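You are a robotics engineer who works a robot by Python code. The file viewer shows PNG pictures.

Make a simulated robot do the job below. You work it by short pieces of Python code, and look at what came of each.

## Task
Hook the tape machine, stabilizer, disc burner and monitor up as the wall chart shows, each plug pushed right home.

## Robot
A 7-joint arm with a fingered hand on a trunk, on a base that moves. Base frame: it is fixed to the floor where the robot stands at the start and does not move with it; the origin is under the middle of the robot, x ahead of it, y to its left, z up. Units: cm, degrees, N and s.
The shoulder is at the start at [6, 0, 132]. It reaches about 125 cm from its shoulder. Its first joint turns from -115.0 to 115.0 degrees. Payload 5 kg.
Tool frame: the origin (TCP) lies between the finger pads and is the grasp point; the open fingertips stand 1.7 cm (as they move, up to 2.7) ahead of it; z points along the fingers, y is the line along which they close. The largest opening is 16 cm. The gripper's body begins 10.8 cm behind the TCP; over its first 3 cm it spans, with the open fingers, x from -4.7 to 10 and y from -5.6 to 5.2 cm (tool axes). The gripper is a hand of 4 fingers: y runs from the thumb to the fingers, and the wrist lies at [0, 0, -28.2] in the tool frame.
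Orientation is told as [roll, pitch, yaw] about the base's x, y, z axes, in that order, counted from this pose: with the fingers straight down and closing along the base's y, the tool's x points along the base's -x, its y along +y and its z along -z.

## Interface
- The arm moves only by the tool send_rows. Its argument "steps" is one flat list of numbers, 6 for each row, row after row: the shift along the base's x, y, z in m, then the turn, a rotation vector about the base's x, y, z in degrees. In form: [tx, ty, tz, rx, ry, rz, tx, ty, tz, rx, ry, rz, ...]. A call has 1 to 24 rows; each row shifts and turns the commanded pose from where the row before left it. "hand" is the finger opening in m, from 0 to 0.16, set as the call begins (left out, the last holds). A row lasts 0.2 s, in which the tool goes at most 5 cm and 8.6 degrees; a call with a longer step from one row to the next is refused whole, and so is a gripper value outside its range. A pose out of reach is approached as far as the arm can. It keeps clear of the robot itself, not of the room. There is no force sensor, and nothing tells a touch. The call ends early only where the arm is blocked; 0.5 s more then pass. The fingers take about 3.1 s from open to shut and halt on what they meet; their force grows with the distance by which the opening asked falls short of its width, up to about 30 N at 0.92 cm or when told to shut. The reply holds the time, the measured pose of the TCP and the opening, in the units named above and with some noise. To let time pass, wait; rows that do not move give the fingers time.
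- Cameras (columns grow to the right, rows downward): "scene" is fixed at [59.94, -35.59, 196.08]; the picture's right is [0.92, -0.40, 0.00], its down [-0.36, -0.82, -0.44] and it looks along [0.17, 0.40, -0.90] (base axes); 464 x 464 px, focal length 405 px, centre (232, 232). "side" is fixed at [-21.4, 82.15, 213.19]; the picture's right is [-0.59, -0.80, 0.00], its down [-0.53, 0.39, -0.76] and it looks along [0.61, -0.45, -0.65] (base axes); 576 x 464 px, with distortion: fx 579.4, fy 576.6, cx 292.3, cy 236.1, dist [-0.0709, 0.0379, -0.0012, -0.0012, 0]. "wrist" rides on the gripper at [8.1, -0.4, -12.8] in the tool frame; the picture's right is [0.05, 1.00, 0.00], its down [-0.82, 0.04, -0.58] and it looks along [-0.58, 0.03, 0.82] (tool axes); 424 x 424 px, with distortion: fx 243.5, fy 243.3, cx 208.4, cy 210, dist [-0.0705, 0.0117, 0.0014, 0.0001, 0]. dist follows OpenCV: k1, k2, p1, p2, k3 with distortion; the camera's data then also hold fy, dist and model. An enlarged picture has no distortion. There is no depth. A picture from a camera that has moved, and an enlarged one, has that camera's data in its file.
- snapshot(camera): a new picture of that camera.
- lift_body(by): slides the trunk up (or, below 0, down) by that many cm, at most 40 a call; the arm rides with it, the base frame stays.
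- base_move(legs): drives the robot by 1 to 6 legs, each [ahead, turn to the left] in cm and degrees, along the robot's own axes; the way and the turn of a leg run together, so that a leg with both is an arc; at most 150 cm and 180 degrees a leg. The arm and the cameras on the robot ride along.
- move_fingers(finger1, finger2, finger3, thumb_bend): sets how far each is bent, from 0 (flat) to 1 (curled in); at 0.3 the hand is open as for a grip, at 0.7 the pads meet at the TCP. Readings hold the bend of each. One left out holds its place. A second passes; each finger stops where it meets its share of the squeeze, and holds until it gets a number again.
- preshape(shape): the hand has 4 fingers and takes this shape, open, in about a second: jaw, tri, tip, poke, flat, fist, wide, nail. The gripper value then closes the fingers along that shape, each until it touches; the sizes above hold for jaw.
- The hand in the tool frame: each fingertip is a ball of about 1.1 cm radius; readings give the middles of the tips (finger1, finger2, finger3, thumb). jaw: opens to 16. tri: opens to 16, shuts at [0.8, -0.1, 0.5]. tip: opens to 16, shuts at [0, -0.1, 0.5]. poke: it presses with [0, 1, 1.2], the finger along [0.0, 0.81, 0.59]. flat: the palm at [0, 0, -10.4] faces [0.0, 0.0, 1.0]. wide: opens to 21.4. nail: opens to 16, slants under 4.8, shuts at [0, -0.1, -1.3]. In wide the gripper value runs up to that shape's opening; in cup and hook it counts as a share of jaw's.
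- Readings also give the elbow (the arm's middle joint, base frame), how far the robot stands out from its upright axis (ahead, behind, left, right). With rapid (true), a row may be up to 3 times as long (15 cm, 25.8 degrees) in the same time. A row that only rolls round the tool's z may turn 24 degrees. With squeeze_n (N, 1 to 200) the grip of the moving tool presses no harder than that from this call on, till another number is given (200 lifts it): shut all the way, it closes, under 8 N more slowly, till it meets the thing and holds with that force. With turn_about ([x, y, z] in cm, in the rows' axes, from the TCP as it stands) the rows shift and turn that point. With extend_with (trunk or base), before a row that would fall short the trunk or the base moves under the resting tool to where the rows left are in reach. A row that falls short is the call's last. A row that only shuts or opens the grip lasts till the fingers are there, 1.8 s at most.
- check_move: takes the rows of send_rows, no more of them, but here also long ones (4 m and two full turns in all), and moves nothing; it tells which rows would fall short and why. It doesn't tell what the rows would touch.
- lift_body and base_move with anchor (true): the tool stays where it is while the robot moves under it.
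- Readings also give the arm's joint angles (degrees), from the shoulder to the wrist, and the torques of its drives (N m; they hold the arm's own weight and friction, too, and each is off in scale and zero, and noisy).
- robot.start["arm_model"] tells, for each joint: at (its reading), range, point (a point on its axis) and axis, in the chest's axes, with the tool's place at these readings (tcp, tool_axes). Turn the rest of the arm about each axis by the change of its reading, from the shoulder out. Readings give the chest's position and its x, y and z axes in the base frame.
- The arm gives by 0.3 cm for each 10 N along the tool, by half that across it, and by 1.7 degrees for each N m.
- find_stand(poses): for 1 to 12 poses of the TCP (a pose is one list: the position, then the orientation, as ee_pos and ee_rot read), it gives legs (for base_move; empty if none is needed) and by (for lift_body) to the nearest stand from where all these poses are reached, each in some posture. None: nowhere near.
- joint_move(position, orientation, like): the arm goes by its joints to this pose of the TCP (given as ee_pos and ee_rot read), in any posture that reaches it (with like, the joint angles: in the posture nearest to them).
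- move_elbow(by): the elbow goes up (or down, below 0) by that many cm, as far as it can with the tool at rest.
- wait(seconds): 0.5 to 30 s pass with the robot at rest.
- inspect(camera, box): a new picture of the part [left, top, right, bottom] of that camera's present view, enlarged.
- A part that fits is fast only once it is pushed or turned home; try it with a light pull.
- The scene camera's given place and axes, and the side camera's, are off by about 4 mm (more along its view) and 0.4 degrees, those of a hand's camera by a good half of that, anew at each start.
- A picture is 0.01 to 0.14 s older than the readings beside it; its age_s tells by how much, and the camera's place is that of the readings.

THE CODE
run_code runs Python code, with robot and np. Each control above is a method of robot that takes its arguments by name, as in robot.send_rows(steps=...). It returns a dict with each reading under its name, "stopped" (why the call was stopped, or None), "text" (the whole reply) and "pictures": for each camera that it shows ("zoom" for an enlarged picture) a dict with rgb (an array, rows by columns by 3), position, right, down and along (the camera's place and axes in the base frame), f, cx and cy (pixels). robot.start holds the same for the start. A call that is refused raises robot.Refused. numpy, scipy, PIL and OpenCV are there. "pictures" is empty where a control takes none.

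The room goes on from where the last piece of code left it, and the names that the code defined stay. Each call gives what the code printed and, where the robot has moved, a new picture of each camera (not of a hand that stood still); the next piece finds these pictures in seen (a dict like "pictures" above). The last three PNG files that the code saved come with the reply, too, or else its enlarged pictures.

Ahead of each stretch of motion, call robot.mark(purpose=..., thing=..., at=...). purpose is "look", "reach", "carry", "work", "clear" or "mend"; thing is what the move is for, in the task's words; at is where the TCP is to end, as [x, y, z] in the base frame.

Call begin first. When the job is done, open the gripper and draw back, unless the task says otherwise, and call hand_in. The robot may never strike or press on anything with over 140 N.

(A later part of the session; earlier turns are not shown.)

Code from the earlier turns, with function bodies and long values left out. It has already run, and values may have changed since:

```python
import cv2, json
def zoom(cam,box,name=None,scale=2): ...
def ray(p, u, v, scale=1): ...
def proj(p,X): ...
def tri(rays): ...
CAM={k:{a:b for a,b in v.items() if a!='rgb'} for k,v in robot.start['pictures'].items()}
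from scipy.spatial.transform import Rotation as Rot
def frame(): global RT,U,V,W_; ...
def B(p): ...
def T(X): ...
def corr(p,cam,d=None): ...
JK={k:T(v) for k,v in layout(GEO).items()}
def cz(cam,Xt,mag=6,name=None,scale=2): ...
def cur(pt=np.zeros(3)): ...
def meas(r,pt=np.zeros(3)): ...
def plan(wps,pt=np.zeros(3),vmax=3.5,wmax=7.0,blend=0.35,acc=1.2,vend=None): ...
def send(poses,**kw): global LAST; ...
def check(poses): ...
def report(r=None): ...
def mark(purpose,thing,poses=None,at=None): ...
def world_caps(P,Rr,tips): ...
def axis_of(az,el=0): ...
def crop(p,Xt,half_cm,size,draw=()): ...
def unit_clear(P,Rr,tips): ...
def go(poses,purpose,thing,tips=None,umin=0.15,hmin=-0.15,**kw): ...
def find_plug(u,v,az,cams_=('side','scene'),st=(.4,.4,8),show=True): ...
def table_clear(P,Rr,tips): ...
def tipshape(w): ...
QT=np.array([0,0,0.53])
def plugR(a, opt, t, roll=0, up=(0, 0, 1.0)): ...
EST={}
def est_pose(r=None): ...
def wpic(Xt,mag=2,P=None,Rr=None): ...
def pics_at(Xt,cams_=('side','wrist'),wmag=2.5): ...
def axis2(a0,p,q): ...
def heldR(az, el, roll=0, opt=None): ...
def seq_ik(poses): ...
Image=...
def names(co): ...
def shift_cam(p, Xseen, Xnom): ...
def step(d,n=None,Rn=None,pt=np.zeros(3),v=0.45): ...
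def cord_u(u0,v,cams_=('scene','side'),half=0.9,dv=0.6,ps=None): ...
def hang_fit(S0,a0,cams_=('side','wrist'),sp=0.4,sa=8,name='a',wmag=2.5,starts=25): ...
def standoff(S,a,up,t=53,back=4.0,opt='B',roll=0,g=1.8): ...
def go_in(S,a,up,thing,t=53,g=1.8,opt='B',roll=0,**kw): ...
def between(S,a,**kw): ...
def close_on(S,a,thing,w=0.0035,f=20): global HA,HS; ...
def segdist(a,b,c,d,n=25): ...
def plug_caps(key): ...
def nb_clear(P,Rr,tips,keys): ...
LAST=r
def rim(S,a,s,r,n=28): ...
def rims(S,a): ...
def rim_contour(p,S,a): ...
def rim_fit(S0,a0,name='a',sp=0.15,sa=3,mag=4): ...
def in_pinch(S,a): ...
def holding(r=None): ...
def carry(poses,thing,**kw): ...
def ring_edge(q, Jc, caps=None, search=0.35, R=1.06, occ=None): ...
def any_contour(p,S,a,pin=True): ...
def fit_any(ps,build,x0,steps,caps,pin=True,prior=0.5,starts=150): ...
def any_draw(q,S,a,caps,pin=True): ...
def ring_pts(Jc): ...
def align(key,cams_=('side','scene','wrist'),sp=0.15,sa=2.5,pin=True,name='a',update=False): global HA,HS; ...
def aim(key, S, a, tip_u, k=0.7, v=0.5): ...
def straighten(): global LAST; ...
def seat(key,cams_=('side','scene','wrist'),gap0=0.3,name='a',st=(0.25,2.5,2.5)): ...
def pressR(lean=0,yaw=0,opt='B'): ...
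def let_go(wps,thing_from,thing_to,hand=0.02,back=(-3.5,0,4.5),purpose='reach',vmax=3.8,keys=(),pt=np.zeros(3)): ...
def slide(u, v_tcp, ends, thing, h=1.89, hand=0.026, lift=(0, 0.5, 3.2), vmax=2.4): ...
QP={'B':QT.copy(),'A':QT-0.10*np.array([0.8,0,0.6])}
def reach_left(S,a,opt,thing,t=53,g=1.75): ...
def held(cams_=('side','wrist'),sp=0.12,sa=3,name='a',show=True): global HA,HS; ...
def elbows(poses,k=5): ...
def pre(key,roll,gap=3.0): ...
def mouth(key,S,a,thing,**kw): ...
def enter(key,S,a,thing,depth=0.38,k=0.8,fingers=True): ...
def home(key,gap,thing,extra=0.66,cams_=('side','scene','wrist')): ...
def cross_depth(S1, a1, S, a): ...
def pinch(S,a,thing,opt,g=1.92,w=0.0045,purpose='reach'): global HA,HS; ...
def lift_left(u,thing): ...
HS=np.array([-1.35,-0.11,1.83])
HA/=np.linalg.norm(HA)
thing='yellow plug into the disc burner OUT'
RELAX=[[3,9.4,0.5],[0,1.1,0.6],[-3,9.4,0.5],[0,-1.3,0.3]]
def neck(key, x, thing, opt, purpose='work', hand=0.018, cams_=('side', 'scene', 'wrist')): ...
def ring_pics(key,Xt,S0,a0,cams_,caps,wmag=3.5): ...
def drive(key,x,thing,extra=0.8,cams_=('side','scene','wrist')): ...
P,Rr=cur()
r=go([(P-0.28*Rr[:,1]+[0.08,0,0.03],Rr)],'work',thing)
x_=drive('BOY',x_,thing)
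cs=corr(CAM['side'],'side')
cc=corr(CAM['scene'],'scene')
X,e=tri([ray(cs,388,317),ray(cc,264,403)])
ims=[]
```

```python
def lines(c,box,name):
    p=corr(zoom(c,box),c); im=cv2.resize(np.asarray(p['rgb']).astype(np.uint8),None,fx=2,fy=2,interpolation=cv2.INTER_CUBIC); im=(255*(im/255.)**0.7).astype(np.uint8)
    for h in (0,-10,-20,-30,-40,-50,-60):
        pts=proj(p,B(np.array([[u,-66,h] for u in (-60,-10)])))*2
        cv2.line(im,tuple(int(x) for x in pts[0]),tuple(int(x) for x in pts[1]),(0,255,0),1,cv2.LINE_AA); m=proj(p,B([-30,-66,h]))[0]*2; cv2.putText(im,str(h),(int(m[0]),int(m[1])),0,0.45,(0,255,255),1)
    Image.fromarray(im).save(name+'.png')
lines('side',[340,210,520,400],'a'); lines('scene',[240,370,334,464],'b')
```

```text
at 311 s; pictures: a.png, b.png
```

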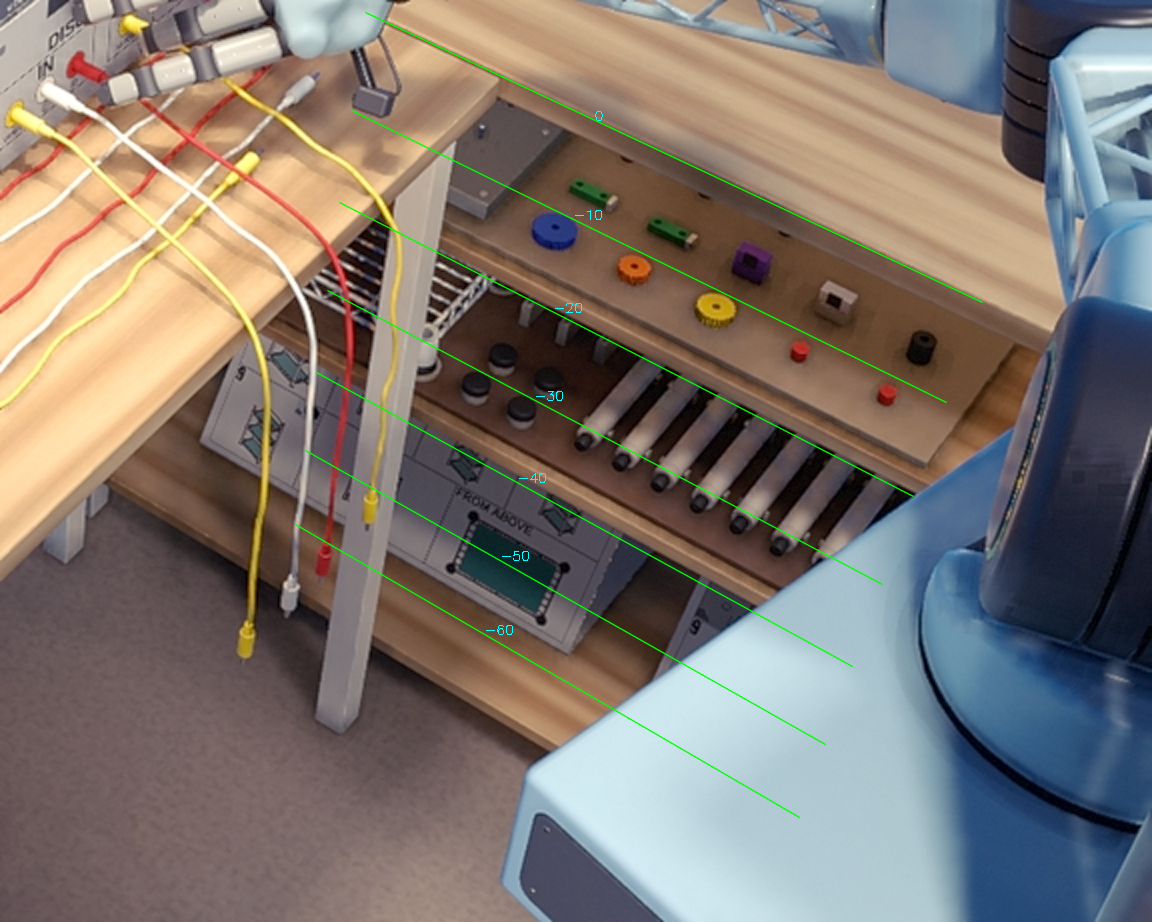

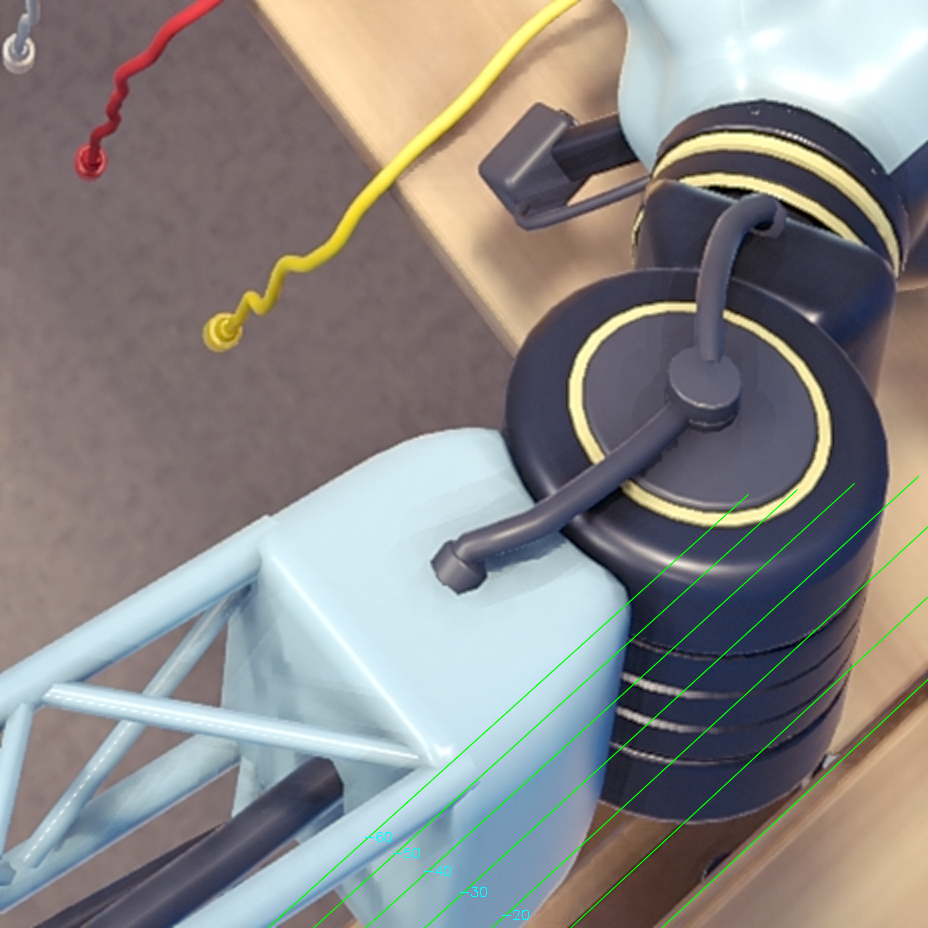

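```python
Sg,ag=hang_fit([-25.06,-48.88,-33.3],[0.0,0.02,-1.0],cams_=('side','scene'),sp=0.3,sa=6,starts=60)
def rollz(R,deg): return R@Rot.from_euler('z',deg,degrees=True).as_matrix()
def front_wps(S,a,R1,yaw=8,t=48,sense=-1,via=((-15,None,15),(-28,None,12),(-34,None,-4))):
    up=(-np.cos(np.radians(yaw)),np.sin(np.radians(yaw)),0); Pg,Rg=standoff(S,a,up,t,4.0,'A',0,1.9)
    return up,Pg,Rg
up,Pg,Rg=front_wps(Sg,ag,None)
P,Rr=cur(QT); print(Rr.round(2),Rg.round(2))
RA=plugR([0,0,-1.],'A',48,0,up=(-1,0,0))
wps=[((-13,-49,15),rollz(RA,165)),((-26,-48,15),rollz(RA,100)),((-33,-47.5,2),rollz(RA,30)),(Pg+[-3,0.3,6],Rg),(Pg,Rg)]
poses=plan([(P+np.array([-3.2,-1.0,4.0]),Rr)]+wps,pt=QT,vmax=3.8,wmax=7.5,acc=0.9); print(len(poses)); elbows(poses,4)
tp=tipshape(2.0); print(min(unit_clear(p,R_,tp) for p,R_ in poses[1:]),min(table_clear(p,R_,tp) for p,R_ in poses))
print(check(poses))
```

```text
plug: shoulder [-25.48 -48.65 -32.42] az,el [163.6 -88.7] score 57.7
[[-0.64 -0.07  0.76]
 [ 0.32  0.88  0.35]
 [-0.7   0.47 -0.54]] [[ 0.75 -0.14  0.65]
 [-0.11 -0.99 -0.09]
 [ 0.65 -0.   -0.76]]
36
[ 62. 106.  76.  63. 140. -33.  50.] 0.0 elbow [-67. -47.  37.]
[ 68.  92.  66.  80. 133. -23.  57.] 0.0 elbow [-72. -50.  48.]
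[ 60.  68.  42.  96. 124.  -2.  63.] 0.0 elbow [-67. -46.  68.]
[ 58.  61.  33. 104. 112.   8.  48.] 0.0 elbow [-66. -44.  73.]
[ 53.  56.  21. 110. 111.  19.  23.] 0.0 elbow [-64. -41.  76.]
[ 47.  58.  10. 111. 115.  29.  -8.] 0.0 elbow [-60. -40.  75.]
[ 42.  63.   0. 110. 118.  38. -40.] 0.0 elbow [-57. -40.  71.]
[ 35.  77.  -6. 101. 128.  45. -66.] 0.0 elbow [-50. -39.  59.]
[ 31.  94.  -9.  84. 136.  45. -78.] 0.0 elbow [-48. -37.  44.]
[ 30. 100.  -8.  75. 135.  42. -76.] 0.0 elbow [-48. -35.  39.]
(3.11, 'd3-burner') (3.34, 'd3')
every row is in reach
fingertips at the last pose, as now bent (base frame): [[65.6, -41.8, 81.9], [67.0, -33.4, 84.8], [61.6, -38.1, 79.3], [67.7, -31.6, 86.2]]
at 311 s; pictures: scene, wrist, side, a.png
```

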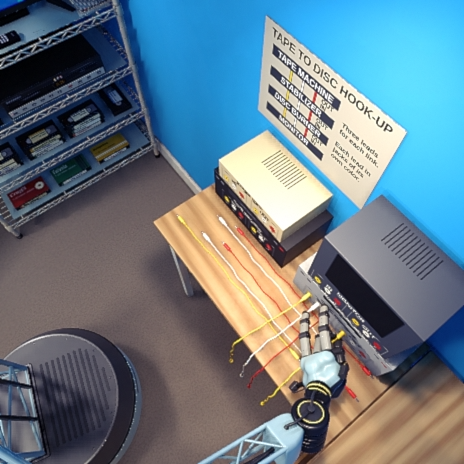

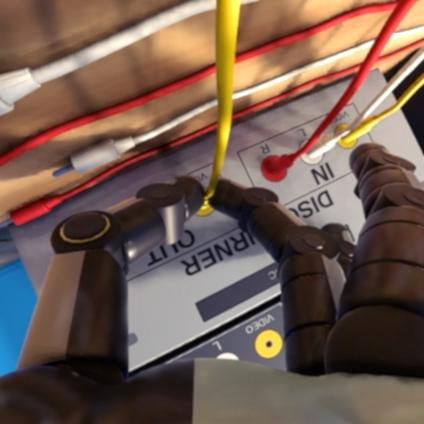

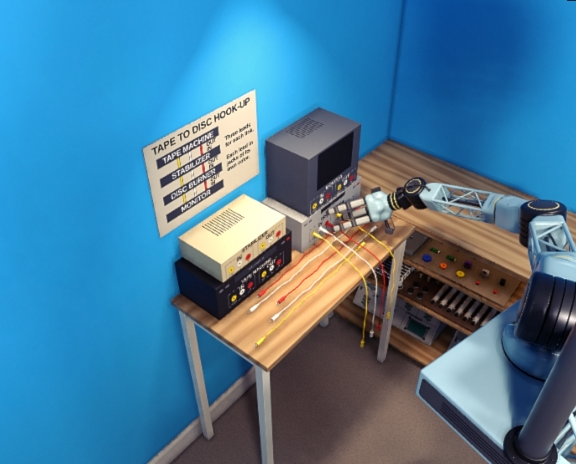

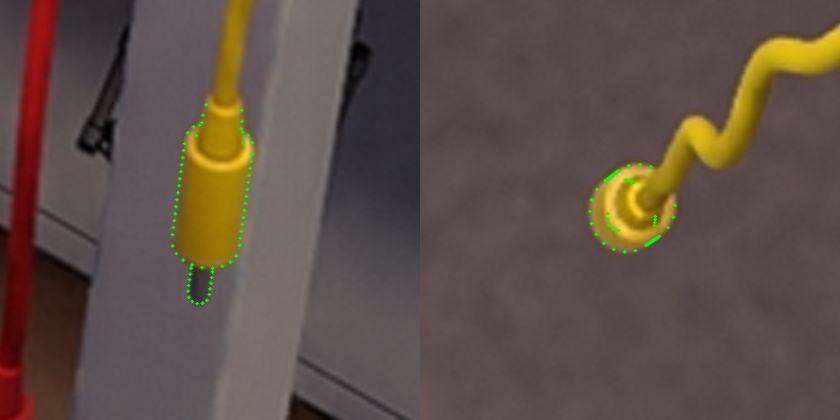

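```python
def chunks(poses):
    n=int(np.ceil(len(poses)/24)); k=int(np.ceil(len(poses)/n)); return [poses[i:i+k] for i in range(0,len(poses),k)]
def let_go(wps,thing_from,thing_to,hand=0.02,hand2=0.026,back=(-3.5,0,4.5),purpose='reach',vmax=3.8,keys=(),pt=np.zeros(3),wmax=7.5):
    P,Rr=cur(pt); Pc,Rc=cur(); tp=tipshape(hand*100)
    poses=plan([(P+np.array(back),Rr)]+wps,pt=pt,vmax=vmax,wmax=wmax,acc=0.9)
    uc=min(unit_clear(p,R_,tp) for p,R_ in poses[1:]); tc=min(table_clear(p,R_,tp) for p,R_ in poses)
    pc=min([nb_clear(p,R_,tp,keys)[0] for p,R_ in poses[:12]]) if keys else (9,'')
    print('rows',len(poses),'units',uc,'table',tc,'plugs',pc)
    if uc[0]<0.2 or tc[0]<0.2 or pc[0]<0: raise RuntimeError('too close')
    mark('clear',thing_from,[(P+np.array(back)-Rr@pt,Rr)])
    r=send([(Pc,Rc)],hand=hand)
    if r['stopped']: raise RuntimeError('stopped')
    print('opened to',r['grip_width'],r['bend'])
    if r['grip_width']<1.5: r=send([(Pc,Rc)]); print('opened to',r['grip_width'])
    mark(purpose,thing_to,poses)
    for i,ch in enumerate(chunks(poses)):
        r=send(ch,**({'hand':hand2} if i==1 else {}))
        if r['stopped']: raise RuntimeError('stopped')
    report(r); return r
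r=let_go(wps,'yellow plug','free yellow plug',back=(-3.2,-1.0,4.0),keys=('BIY','BIW','BIR'),pt=QT)
def hang2(S0,a0,cams_=('side','wrist'),sp=0.2,sa=3,name='a',starts=150):
    S0=np.array(S0,float); a0=np.array(a0,float); Pt,Rt=est_pose(); caps=world_caps(Pt,Rt,LAST['fingertips'])
    ps=pics_at(S0-a0,cams_,3.5); x,s=fit_any(ps,lambda x:(x[:3],axis2(a0,x[3],x[4])),np.r_[S0,0,0],[sp]*3+[sa]*2,caps,starts=starts); S=x[:3]; a=axis2(a0,x[3],x[4])
    print('plug: shoulder',S,'axis',a,'score %.1f'%s,end=' | '); in_pinch(S,a)
    Image.fromarray(np.hstack([crop(q,S-0.8*a,3.2,420,[(any_draw(q,S,a,caps),(0,255,0))]) for q in ps])).save(name+'.png')
    return S,a
S,a=hang2(Sg,ag)
```

```text
rows 36 units (3.11, 'd3-burner') table (3.34, 'd3') plugs (np.float64(3.38), 'd1-BIR')
opened to 2.22 [0.03, 0.65, 0.01, 0.65]
t 319.7 TCP [-28.32 -48.47 -27.38] err [ 0.05 -0.21 -0.29] rot err [0.45 0.16 0.02] bend [0.01, 0.63, 0.01, 0.64] tips [[3.02, 12.48, -1.46], [0.04, 2.35, 0.62], [-3.02, 12.43, -1.52], [0.02, -2.57, 0.46]] 
 q [28.8, 100.5, -10.0, 74.2, 134.7, 42.9, -72.8] tq [0.19, -43.46, -1.84, -4.58, 0.15, 1.56, -0.02] elbow [-48. -35.  39.] chest [0.02, -0.02, 132.39]
plug: shoulder [-25.56 -48.69 -32.34] axis [-0. -0. -1.] score 28.9 | g 4.53  across 2.44  along the pinch -0.08  tilt 49.3
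at 320 s; pictures: scene, wrist, side, a.png
```

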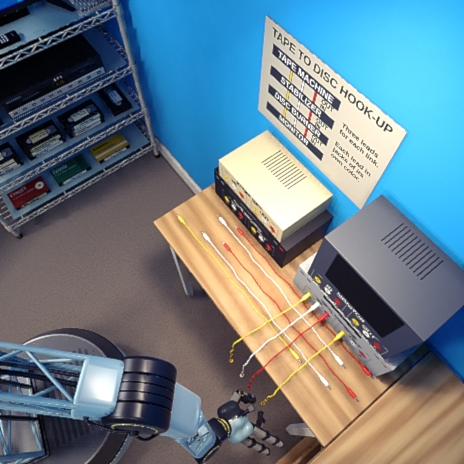

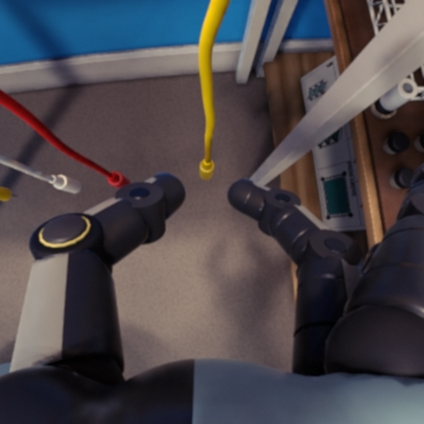

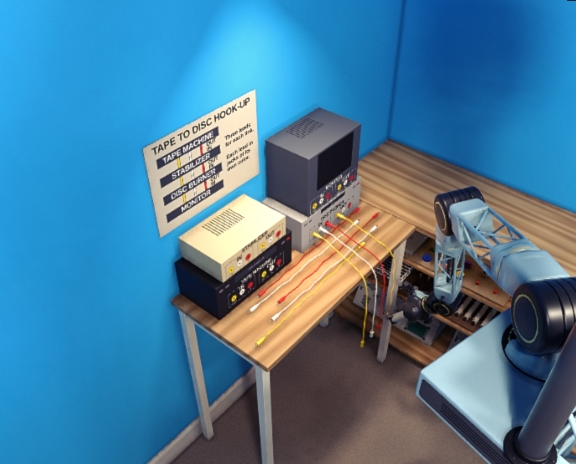

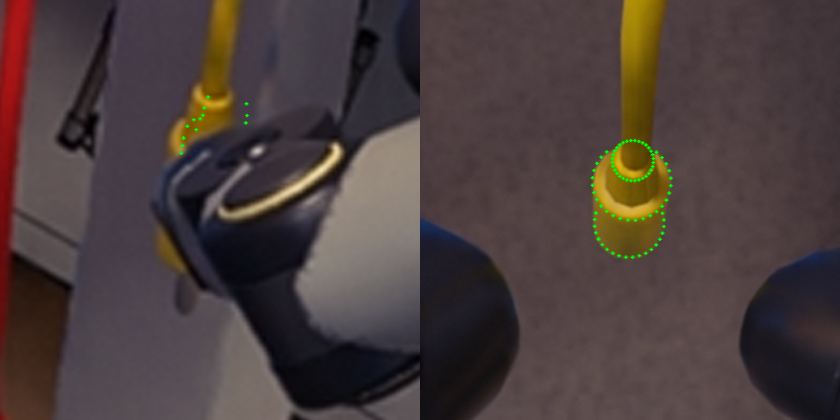

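```python
def go_in(S,a,up,thing,t=53,g=1.9,opt='B',roll=0,**kw):
    err=EST['P']-cur()[0]; M,Rg=standoff(S,a,up,t,0,opt,roll,g)
    return go(plan([(M-err,Rg)],pt=QP[opt]+[0,-0.1,0],vmax=1.6,acc=0.6),'reach',thing,**kw)
S[2]=-32.4
r=go_in(S,a,up,'free yellow plug',t=49,opt='A'); report(r)
S,a=rim_fit(S,a,sp=0.12,sa=2); in_pinch(S,a)
```

```text
rows 5 least clearance (29.56, 'cam-burner') (3.7, 'd0')
t 321.1 TCP [-25.88 -48.8  -29.97] err [-0.02 -0.16 -0.19] rot err [0.15 0.07 0.09] bend [0.01, 0.63, 0.01, 0.64] tips [[3.02, 12.48, -1.46], [0.04, 2.35, 0.62], [-3.02, 12.43, -1.52], [0.02, -2.57, 0.46]] 
 q [28.3, 104.4, -9.3, 66.7, 134.1, 39.7, -70.7] tq [0.6, -42.4, -1.59, -5.4, 0.13, 1.34, -0.05] elbow [-48. -34.  36.] chest [0.01, 0.0, 132.39]
rims: shoulder [-25.47 -48.65 -32.38] az,el [155.2 -89.2] score 27.9
g 1.98  across 0.08  along the pinch -0.18  tilt 48.4
at 321 s; pictures: scene, wrist, side, a.png
```

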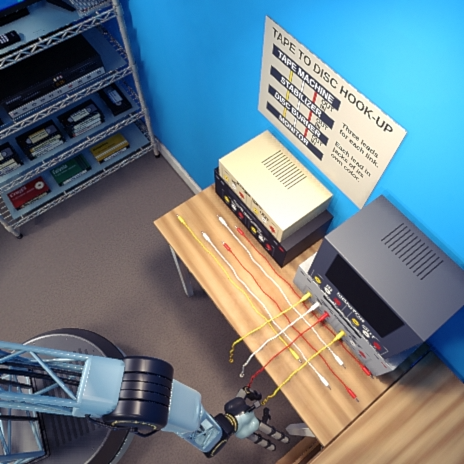

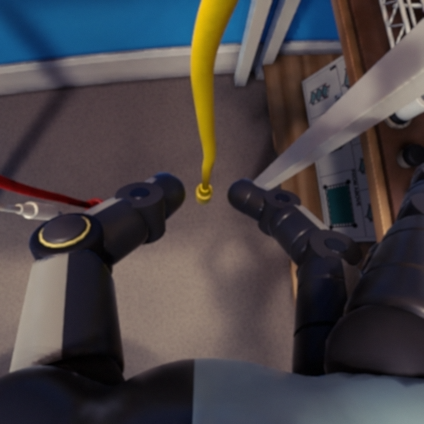

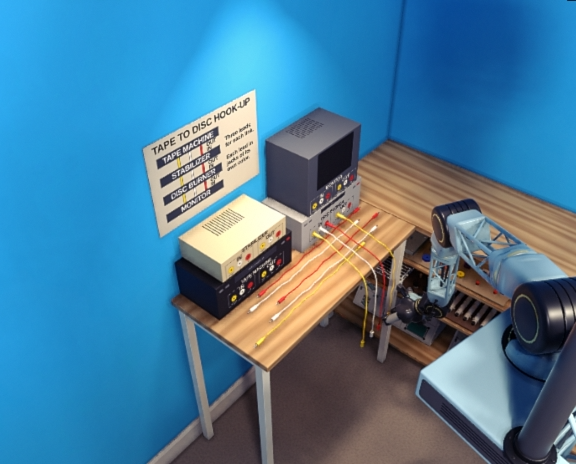

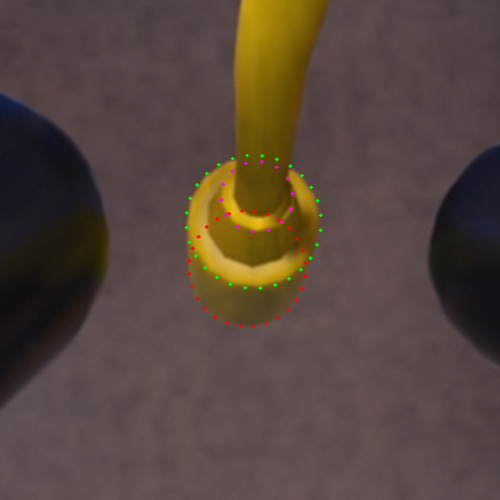

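```python
QP['A']=QT-0.05*np.array([0.8,0,0.6])
def pinch(S,a,thing,opt,g=1.9,w=0.0045,purpose='reach',refit=None):
    global HS,HA
    for it in range(3):
        Pt,Rt=EST['P'],EST['R']; d=(S-g*a)-(Pt+Rt@(QP[opt]+[0,-0.1,0])); n=np.cross(Rt[:,1],a); n/=np.linalg.norm(n)
        if (abs(d@n)<0.075 and abs(d@a)<0.15 and abs(d@Rt[:,1])<0.35) or it==2: break
        P,Rr=cur(); r=go([(P+d,Rr)],purpose,thing); print('shifted',d)
        S,a=(refit or (lambda S,a:rim_fit(S,a,sp=0.1,sa=2,name='b')))(S,a); in_pinch(S,a)
    if abs(d@n)>0.14: raise RuntimeError('not centred')
    HS=Rt.T@(S-Pt); HA=Rt.T@a; HA[1]=-0.055; HA/=np.linalg.norm(HA); HS[1]=-0.12
    P,Rr=cur(); r=go([(P,Rr)]*4,purpose,thing,hand=w); print('closed: tips %.2f apart, width'%holding(r),r['grip_width'],r['bend']); return r
r=pinch(S,a,'free yellow plug','A')
S,a=held()
```

```text
rows 1 least clearance (29.48, 'cam-burner') (3.56, 'd0')
shifted [ 0.13  0.06 -0.08]
rims: shoulder [-25.59 -48.71 -32.4 ] az,el [-177.   -88.7] score 25.9
g 1.91  across -0.03  along the pinch 0.00  tilt 47.9
rows 4 least clearance (29.48, 'cam-burner') (3.56, 'd0')
closed: tips 2.79 apart, width 0.82 [0.21, 0.69, 0.17, 0.68]
held: shoulder [-1.35 -0.16  1.93] axis [-0.66 -0.05  0.75] score 12.8 | world [-25.59 -48.54 -32.45] [ 88.5 -87.1] g 1.95  across -0.09  along the pinch -0.06  tilt 48.9
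at 323 s; pictures: scene, wrist, side, b.png, a.png
```

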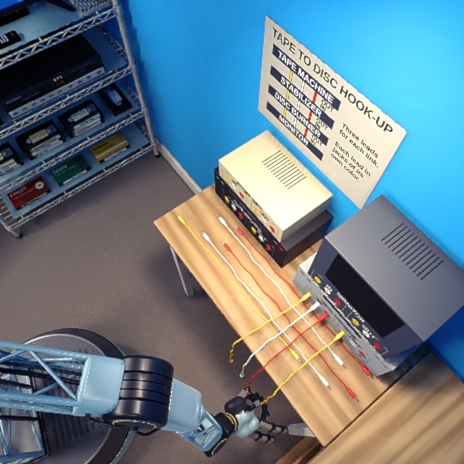

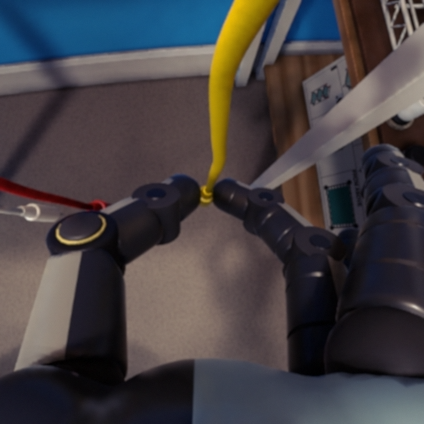

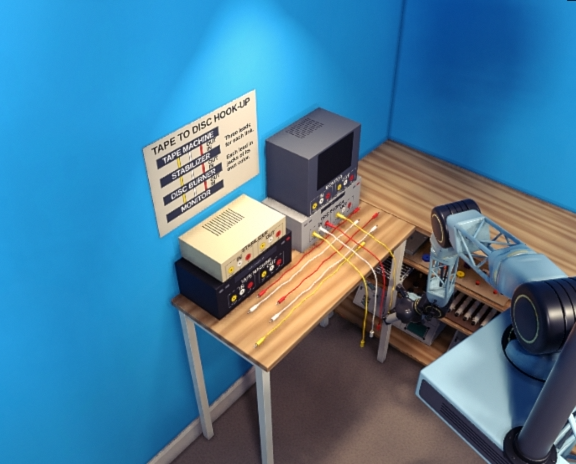

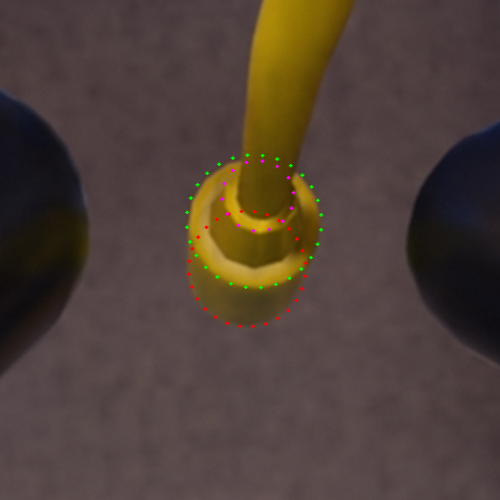

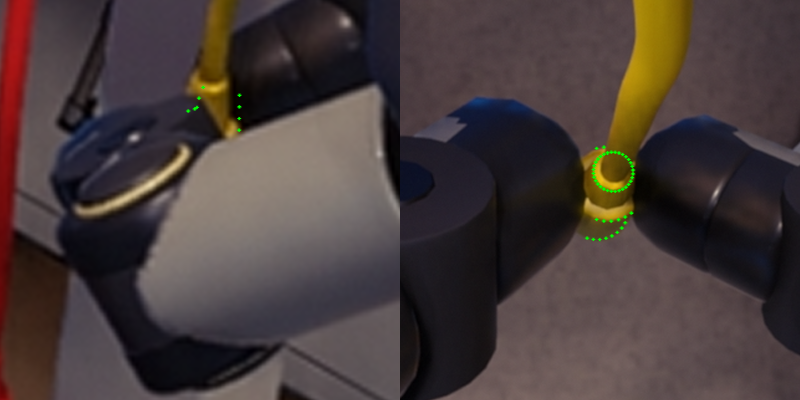

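```python
HS=np.array([-1.33,-0.14,1.92]); HA=np.array([-0.66,-0.055,0.75]); HA/=np.linalg.norm(HA)
Pf,Rf=pre('MIY',15,2.6); P,Rr=cur(QT)
wps=[((-35,-48,-21),rollz(RA,15)),((-40,-46,-2),rollz(RA,65)),((-32,-41,17),rollz(RA,130)),(Pf+[-7,-0.5,2.5],Rf),(Pf,Rf)]
poses=plan(wps,pt=QT,vmax=3.6,wmax=7.5,acc=0.8); elbows(poses,5)
print(unit_clear(JK['MIY']-Rf@HS,Rf,RELAX))
r=carry(poses,'yellow lead to the monitor IN'); report(r)
S,a=align('MIY',update=True); in_pinch(S,a)
```

```text
[ 28. 103.  -9.  69. 135.  41. -71.] 0.0 elbow [-48. -34.  37.]
[ 36.  91.  -9.  90. 126.  49. -64.] 0.0 elbow [-51. -40.  47.]
[ 45.  74.  -3. 109. 122.  46. -36.] 0.0 elbow [-58. -44.  62.]
[ 51.  60.   8. 119. 123.  36.  -3.] 0.0 elbow [-63. -42.  73.]
[ 59.  53.  25. 123. 128.  22.  29.] 0.0 elbow [-69. -41.  79.]
[ 63.  61.  43. 114. 140.   8.  53.] 0.0 elbow [-70. -45.  73.]
[ 55.  70.  48. 100. 151.   3.  64.] 0.0 elbow [-63. -45.  66.]
[ 53.  72.  48.  97. 151.   3.  64.] 0.0 elbow [-61. -45.  65.]
(0.73, 'd3-monitor')
rows 33 least clearance (3.21, 'd3-monitor') (2.83, 'd0')
t 330.9 TCP [ -4.82 -34.6   17.03] err [ 0.11 -0.06 -0.2 ] rot err [-0.13  0.01 -0.22] bend [0.27, 0.69, 0.28, 0.68] tips [[2.95, 9.49, 0.39], [-0.02, 1.3, 0.59], [-3.0, 9.42, 0.39], [0.0, -1.49, 0.44]] 
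 q [52.6, 71.5, 46.9, 96.5, 141.3, 3.6, 74.4] tq [0.87, -42.74, 14.72, -5.89, 0.03, 1.63, 0.09] elbow [-61. -44.  65.] chest [0.01, 0.04, 132.44]
wrist ring off [ 0.   -0.17  0.01] share 0.38 score 0.60
shoulder - jack [-2.44  0.06 -0.17] (expected [-2.53 -0.11 -0.19] ) tip - jack [-1.07  0.07 -0.12] az,el [0.2 2.2] score 36.6 | in hand [-1.38  0.03  2.  ] [-0.69 -0.04  0.73]
g 2.02  across 0.01  along the pinch 0.11  tilt 46.6
at 331 s; pictures: scene, wrist, side, a.png
```

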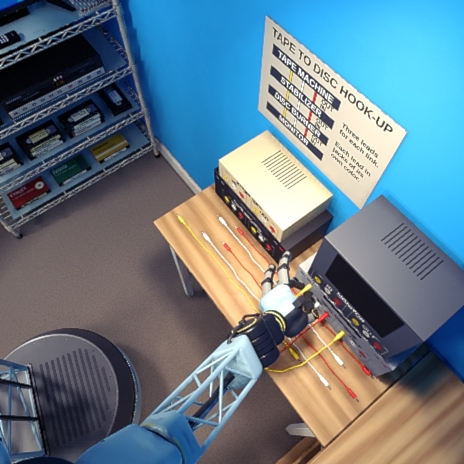

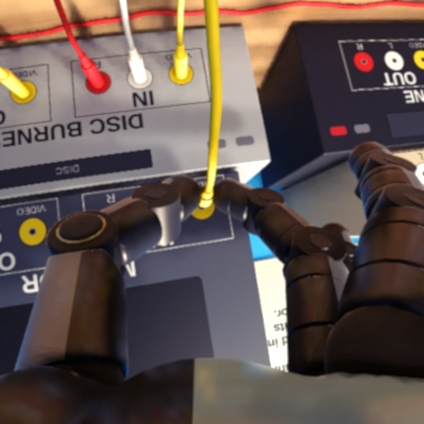

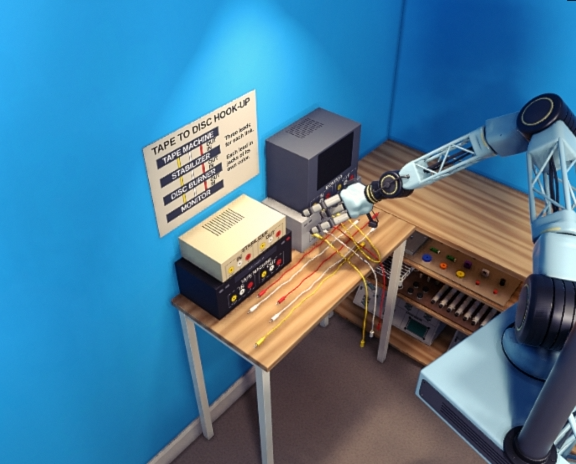

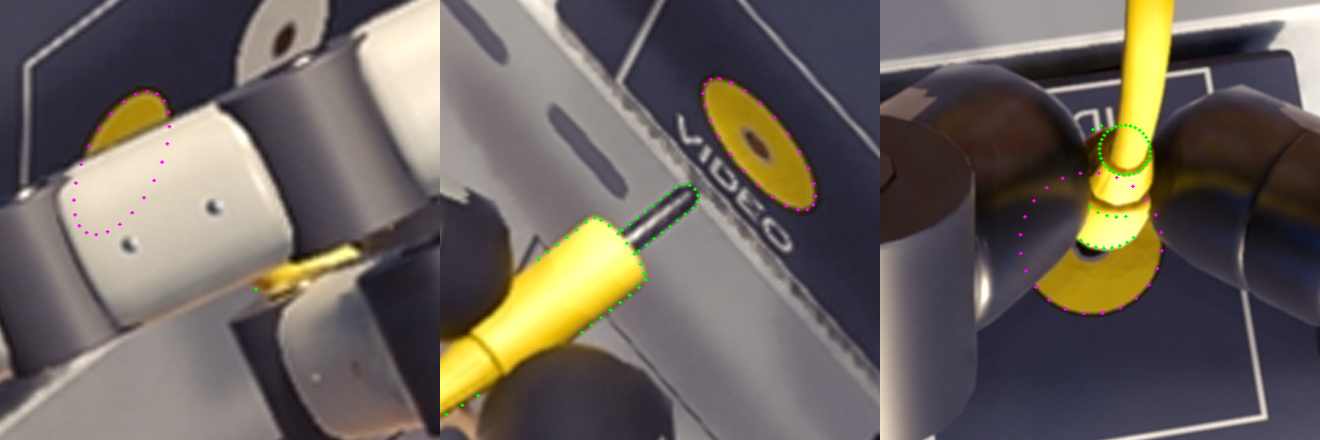

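```python
thing='yellow plug into the monitor IN'
S,a=mouth('MIY',S,a,thing,name='b',cams_=('scene','wrist')); in_pinch(S,a)
r=enter('MIY',S,a,thing,depth=0.45,fingers=False)
x_=seat('MIY',('scene','wrist'),gap0=1.05); report()
```

```text
rows 2 least clearance (2.41, 'd3-monitor') (15.46, 'd3')
wrist ring off [ 0.   -0.15  0.  ] share 0.32 score 0.61
shoulder - jack [-1.68  0.01 -0.05] (expected [-1.74  0.03 -0.06] ) tip - jack [-0.3   0.02 -0.03] az,el [0.4 0.9] score 36.0 | in hand [-1.43  0.01  2.03] [-0.69 -0.04  0.72]
g 2.07  across 0.00  along the pinch 0.09  tilt 46.3
rows 3 least clearance (1.66, 'd3-monitor') (15.59, 'd3')
lag -0.05 tq [0.29, -43.97, 15.44, -7.28, 0.0, 2.25, 0.1]
wrist ring off [ 0.   -0.12  0.05] share 0.26 score 0.61
MIY gap 1.00 az 0.7 el 0.3 score 27.9 | in hand [-1.32  0.05  2.  ] [-0.68 -0.03  0.73]
t 332.6 TCP [ -3.29 -34.77  17.29] err [ 0.05 -0.16 -0.19] rot err [-0.27  0.12 -0.03] bend [0.27, 0.69, 0.28, 0.68] tips [[2.95, 9.49, 0.39], [-0.02, 1.3, 0.59], [-3.0, 9.42, 0.39], [-0.01, -1.56, 0.33]] 
 q [50.7, 71.2, 46.7, 93.8, 142.0, 0.6, 75.3] tq [0.29, -43.97, 15.44, -7.28, 0.0, 2.25, 0.1] elbow [-59. -44.  66.] chest [-0.02, 0.04, 132.44]
at 333 s; pictures: scene, wrist, side, b.png, a.png
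```

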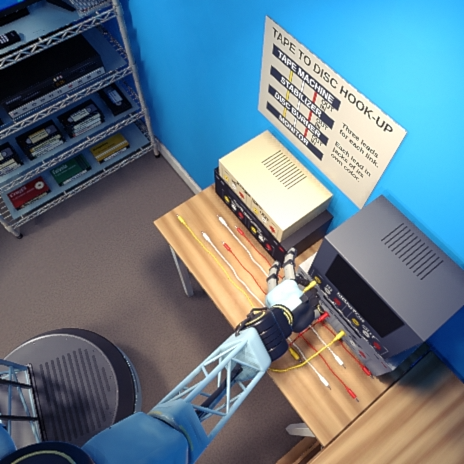

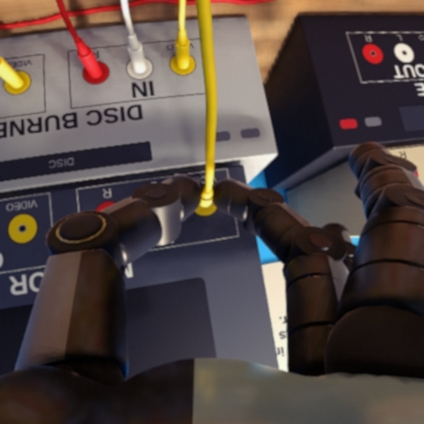

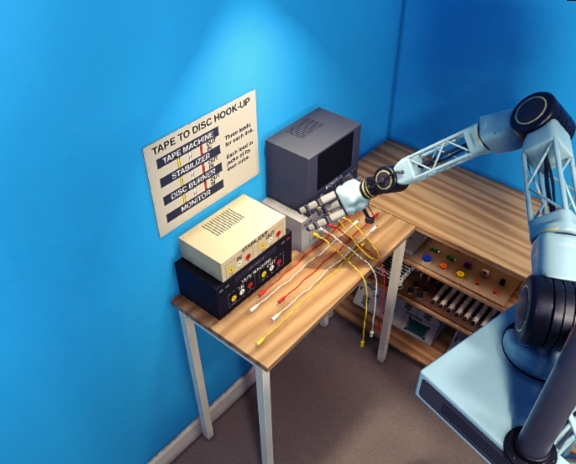

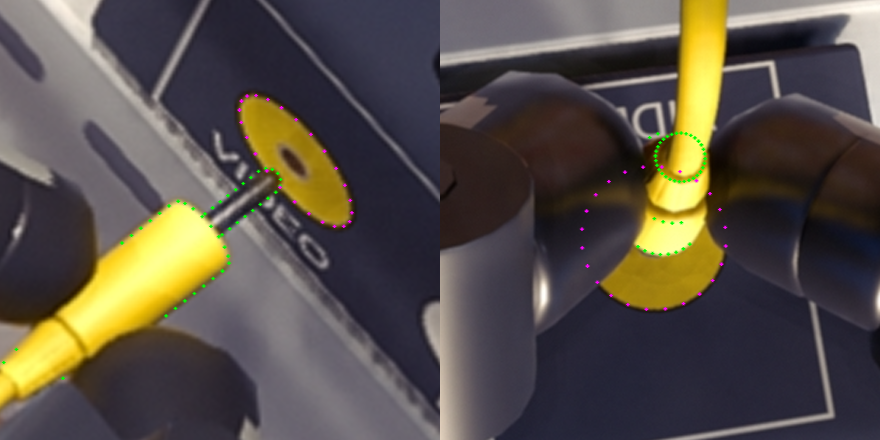

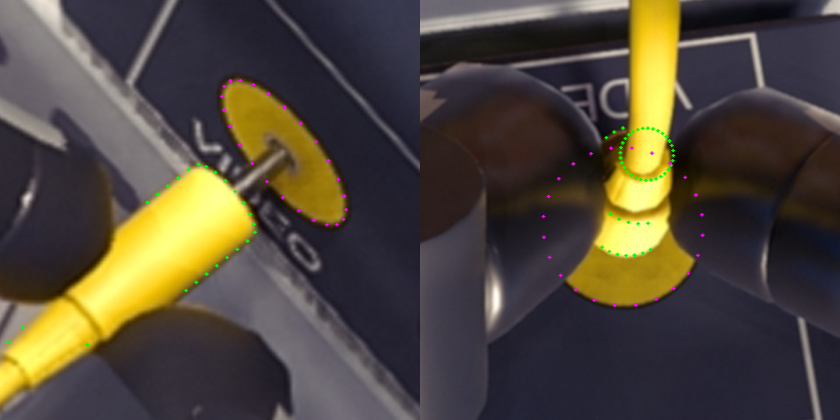

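```python
x_=drive('MIY',x_,thing,extra=0.75,cams_=('scene','wrist'))
S=JK['MIY']-x_[0]*axis_of(x_[1],x_[2]); in_pinch(S,axis_of(x_[1],x_[2]))
```

```text
rows 3 least clearance (1.73, 'd3-monitor') (15.65, 'd3')
closed 0.84
rows 5 least clearance (0.02, 'd3-monitor') (15.74, 'd3')
t 334.7 TCP [ -2.31 -34.66  17.21] err [-0.71 -0.04 -0.37] rot err [-0.22  0.42  0.17] bend [0.27, 0.69, 0.26, 0.68] tips [[2.98, 9.6, 0.49], [0.04, 1.34, 0.54], [-3.05, 9.46, 0.38], [0.04, -1.34, 0.36]] 
 q [49.7, 71.9, 47.0, 91.8, 142.0, -0.8, 75.6] tq [-2.5, -45.77, 19.47, -12.62, -0.03, 4.7, 0.04] elbow [-58. -43.  65.] chest [-0.11, 0.0, 132.35]
wrist ring off [ 0.   -0.05 -0.01] share 0.24 score 0.59
MIY gap 0.01 az -0.0 el -0.3 score 24.8 | in hand [-1.31 -0.02  1.81] [-0.68 -0.05  0.73]
rows 3 least clearance (0.27, 'd3-monitor') (15.67, 'd3')
t 335.5 TCP [ -2.33 -34.65  17.35] err [ 0.18 -0.04 -0.13] rot err [-0.33  0.13 -0.2 ] bend [0.27, 0.69, 0.26, 0.68] tips [[2.98, 9.6, 0.49], [0.04, 1.34, 0.54], [-3.05, 9.46, 0.38], [0.04, -1.34, 0.36]] 
 q [49.9, 71.5, 46.8, 92.5, 141.9, 0.1, 75.7] tq [1.33, -43.36, 14.39, -4.77, -0.1, 0.87, 0.04] elbow [-58. -43.  65.] chest [-0.04, 0.0, 132.36]
wrist ring off [ 0.   -0.05  0.06] share 0.19 score 0.60
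MIY gap 0.01 az 0.4 el 0.2 score 23.1 | in hand [-1.3  -0.1   1.97] [-0.68 -0.04  0.73]
g 1.94  across 0.03  along the pinch -0.02  tilt 47.0
at 336 s; pictures: scene, wrist, side, b.png, a.png
```

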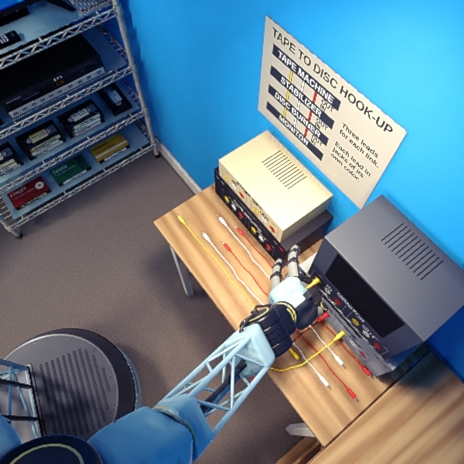

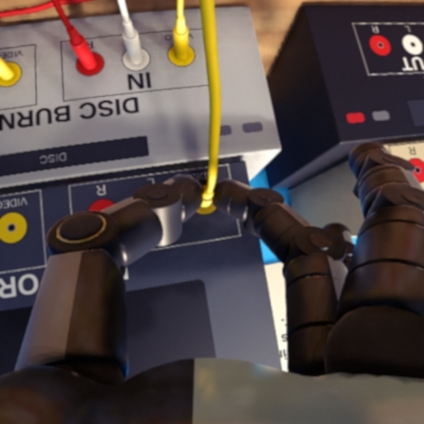

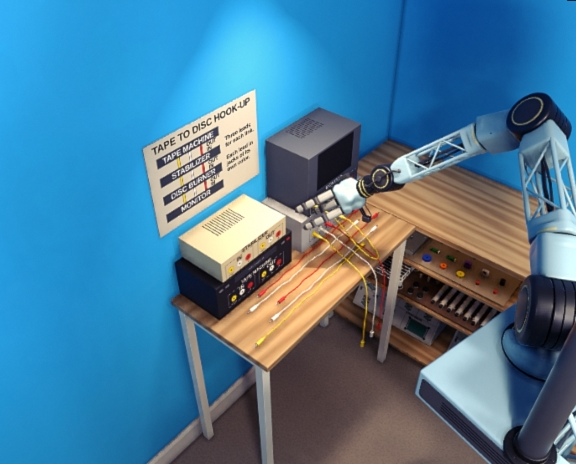

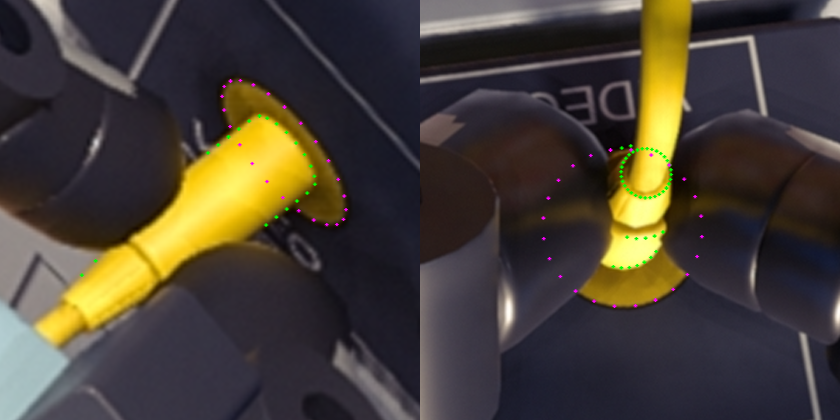

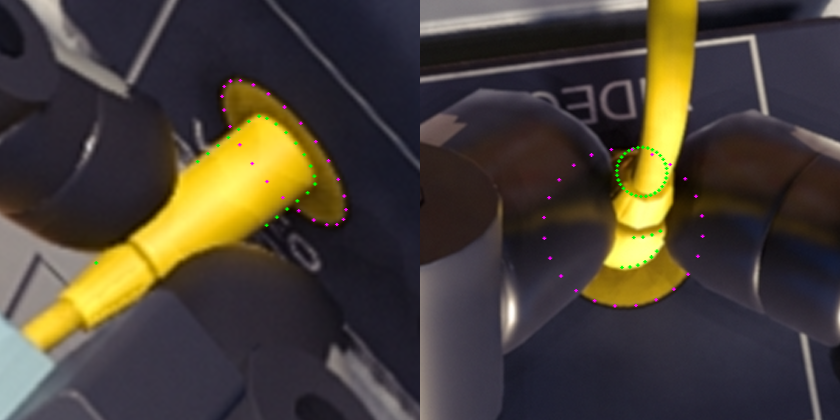

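```python
def lane(u0,v0,opt='A'):
    S,a,_=find_plug(u0,v0,90); dt=2.56 if opt=='A' else 2.4; vt=S[1]-3.34-7.2+dt
    us=[cord_u(S[0]+0.1,v) for v in (vt-dt+4.96,vt-dt)]; print('cord at',us)
    return float(np.mean(us)),vt
u_,vt=lane(-11.89,0.66)
r=let_go([((-12,-19,17),pressR(22,0,'A')),((u_,vt-1.0,6.5),pressR(0,0,'A')),((u_,vt,3.4),pressR(0,0,'A'))],'yellow plug','white lead',back=(-3.4,0,4.2))
Pt,Rt=est_pose(); print('est',Pt,'cmd',cur()[0])
for k in ('BOY','MIY'): x_=seat(k,cams_=('scene',),gap0=0.04,st=(0.1,1.5,1.5))
q=wpic([u_,vt,0.5],2); Image.fromarray(crop(q,[u_,vt,1],6,500,[(B(np.array([[u_,v,0.18] for v in np.arange(vt-3,vt+3,0.5)])),(0,255,0))])).save('a.png')
```

```text
plug [-11.86   0.66  89.45] 69.8
cord at [[-11.78, -11.65], [-11.72, -11.71]]
rows 14 units (2.35, 'd3-monitor') table (1.65, 'd3') plugs (9, '')
opened to 2.03 [0.06, 0.65, 0.1, 0.65]
t 340.5 TCP [-11.82  -7.45   3.3 ] err [-0.11 -0.12 -0.1 ] rot err [-0.3  -0.1   0.19] bend [0.03, 0.65, 0.01, 0.65] tips [[3.03, 12.26, -1.17], [-0.05, 2.01, 0.58], [-3.06, 12.48, -1.45], [0.01, -2.33, 0.39]] 
 q [5.9, 66.3, 21.5, 89.6, 139.9, -31.8, 114.6] tq [1.0, -44.96, 6.02, -8.25, -0.09, 0.15, 0.04] elbow [-38. -16.  69.] chest [0.07, -0.06, 132.44]
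est [-11.8   -7.47   3.31] cmd [-11.72  -7.32   3.4 ]
BOY gap 0.05 az 0.0 el -0.2 score 25.6 | in hand [-11.68 -40.63  -1.49] [-1.   -0.    0.01]
MIY gap 0.01 az -1.2 el -0.3 score 23.8 | in hand [-11.78 -27.11 -13.51] [-1.   -0.02  0.01]
at 341 s; pictures: scene, wrist, side, b.png, a.png
```

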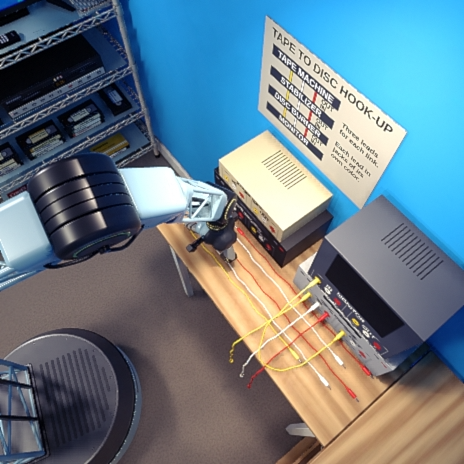

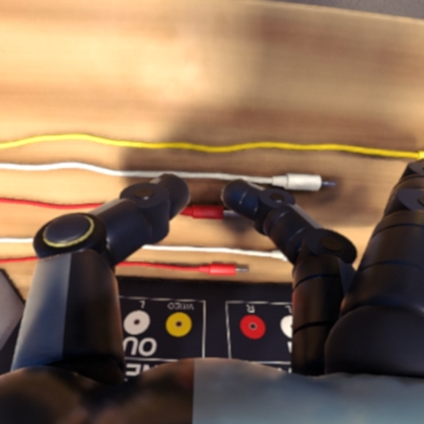

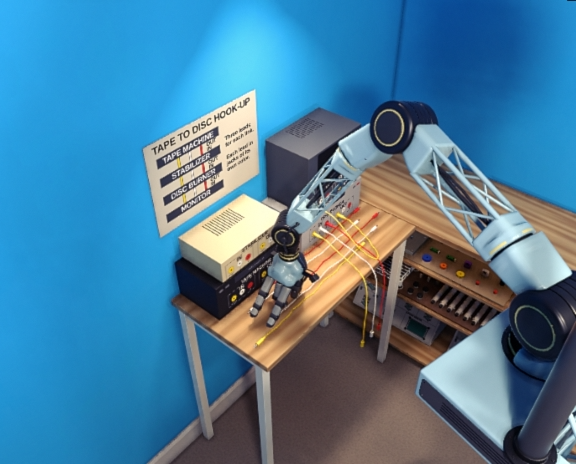

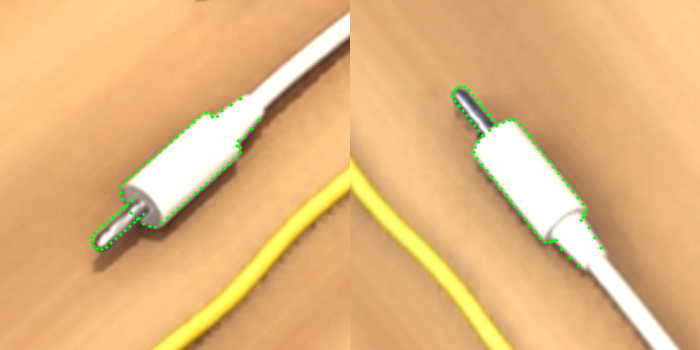

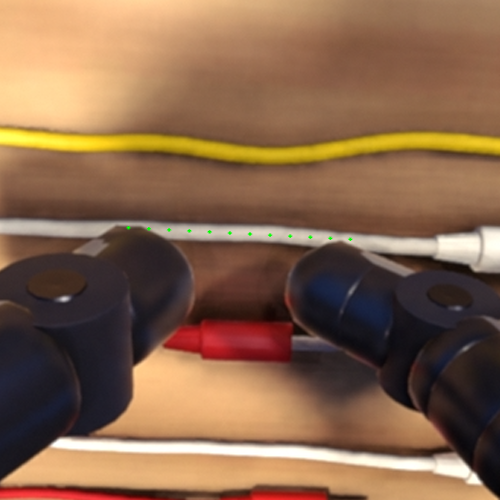

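```python
def to_edge(u_,vt,ends,opt,name,g=1.85):
    r=slide(u_,vt,ends,name+' lead')
    S1,a1=hang_fit([ends[-1][0],19.15,-7.7],axis_of(90,-69),sp=0.5,sa=6,starts=80,name='b')
    if not(abs(S1[1]-19.15)<0.9 and abs(S1[2]+7.7)<0.9): raise RuntimeError('plug not where expected')
    r=reach_left(S1,a1,opt,name+' plug',g=g)
    S,a=rim_fit(S1,a1,sp=0.12,sa=2); S=cross_depth(S1,a1,S,a); in_pinch(S,a); return S,a
S,a=to_edge(u_,vt,[(-11.5,15.8)],'A','white')
```

```text
rows 23 least clearance (5.15, 'box-stab') (0.3, 'd3')
t 345.6 TCP [-11.49  16.18   4.87] err [ 0.01 -0.12 -0.33] rot err [-0.3  -0.2   0.19] bend [0.03, 0.64, 0.01, 0.64] tips [[3.03, 12.26, -1.17], [0.08, 2.37, 0.65], [-3.06, 12.48, -1.45], [0.02, -2.47, 0.42]] 
 q [-12.6, 66.1, 22.5, 86.6, 141.6, -35.0, 131.1] tq [1.35, -45.78, 7.04, -9.5, 0.11, 0.13, -0.02] elbow [-36.  -1.  69.] chest [0.07, -0.05, 132.43]
plug: shoulder [-11.57  19.12  -7.9 ] az,el [ 83.3 -71. ] score 61.9
rows 16 least clearance (7.14, 'p3-tape') (1.22, 'd0')
t 350.0 TCP [-11.69  18.44  -5.69] err [-0.03 -0.29 -0.18] rot err [ 0.18 -0.18  0.  ] bend [0.03, 0.64, 0.01, 0.64] tips [[3.03, 12.26, -1.17], [0.08, 2.37, 0.65], [-3.06, 12.48, -1.45], [0.02, -2.47, 0.42]] 
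 q [-19.8, 80.9, 26.6, 73.9, 115.4, -50.6, 64.9] tq [0.74, -47.72, 7.2, -8.01, -0.46, -0.56, -0.05] elbow [-34.   6.  56.] chest [0.05, -0.05, 132.43]
rims: shoulder [-11.57  19.04  -7.91] az,el [ 83.  -69.9] score 28.5
crossed [-11.57  19.06  -7.99] [0.03, 0.03]
g 1.98  across -0.11  along the pinch -0.02  tilt 52.2
at 350 s; pictures: scene, wrist, side, b.png, a.png
```

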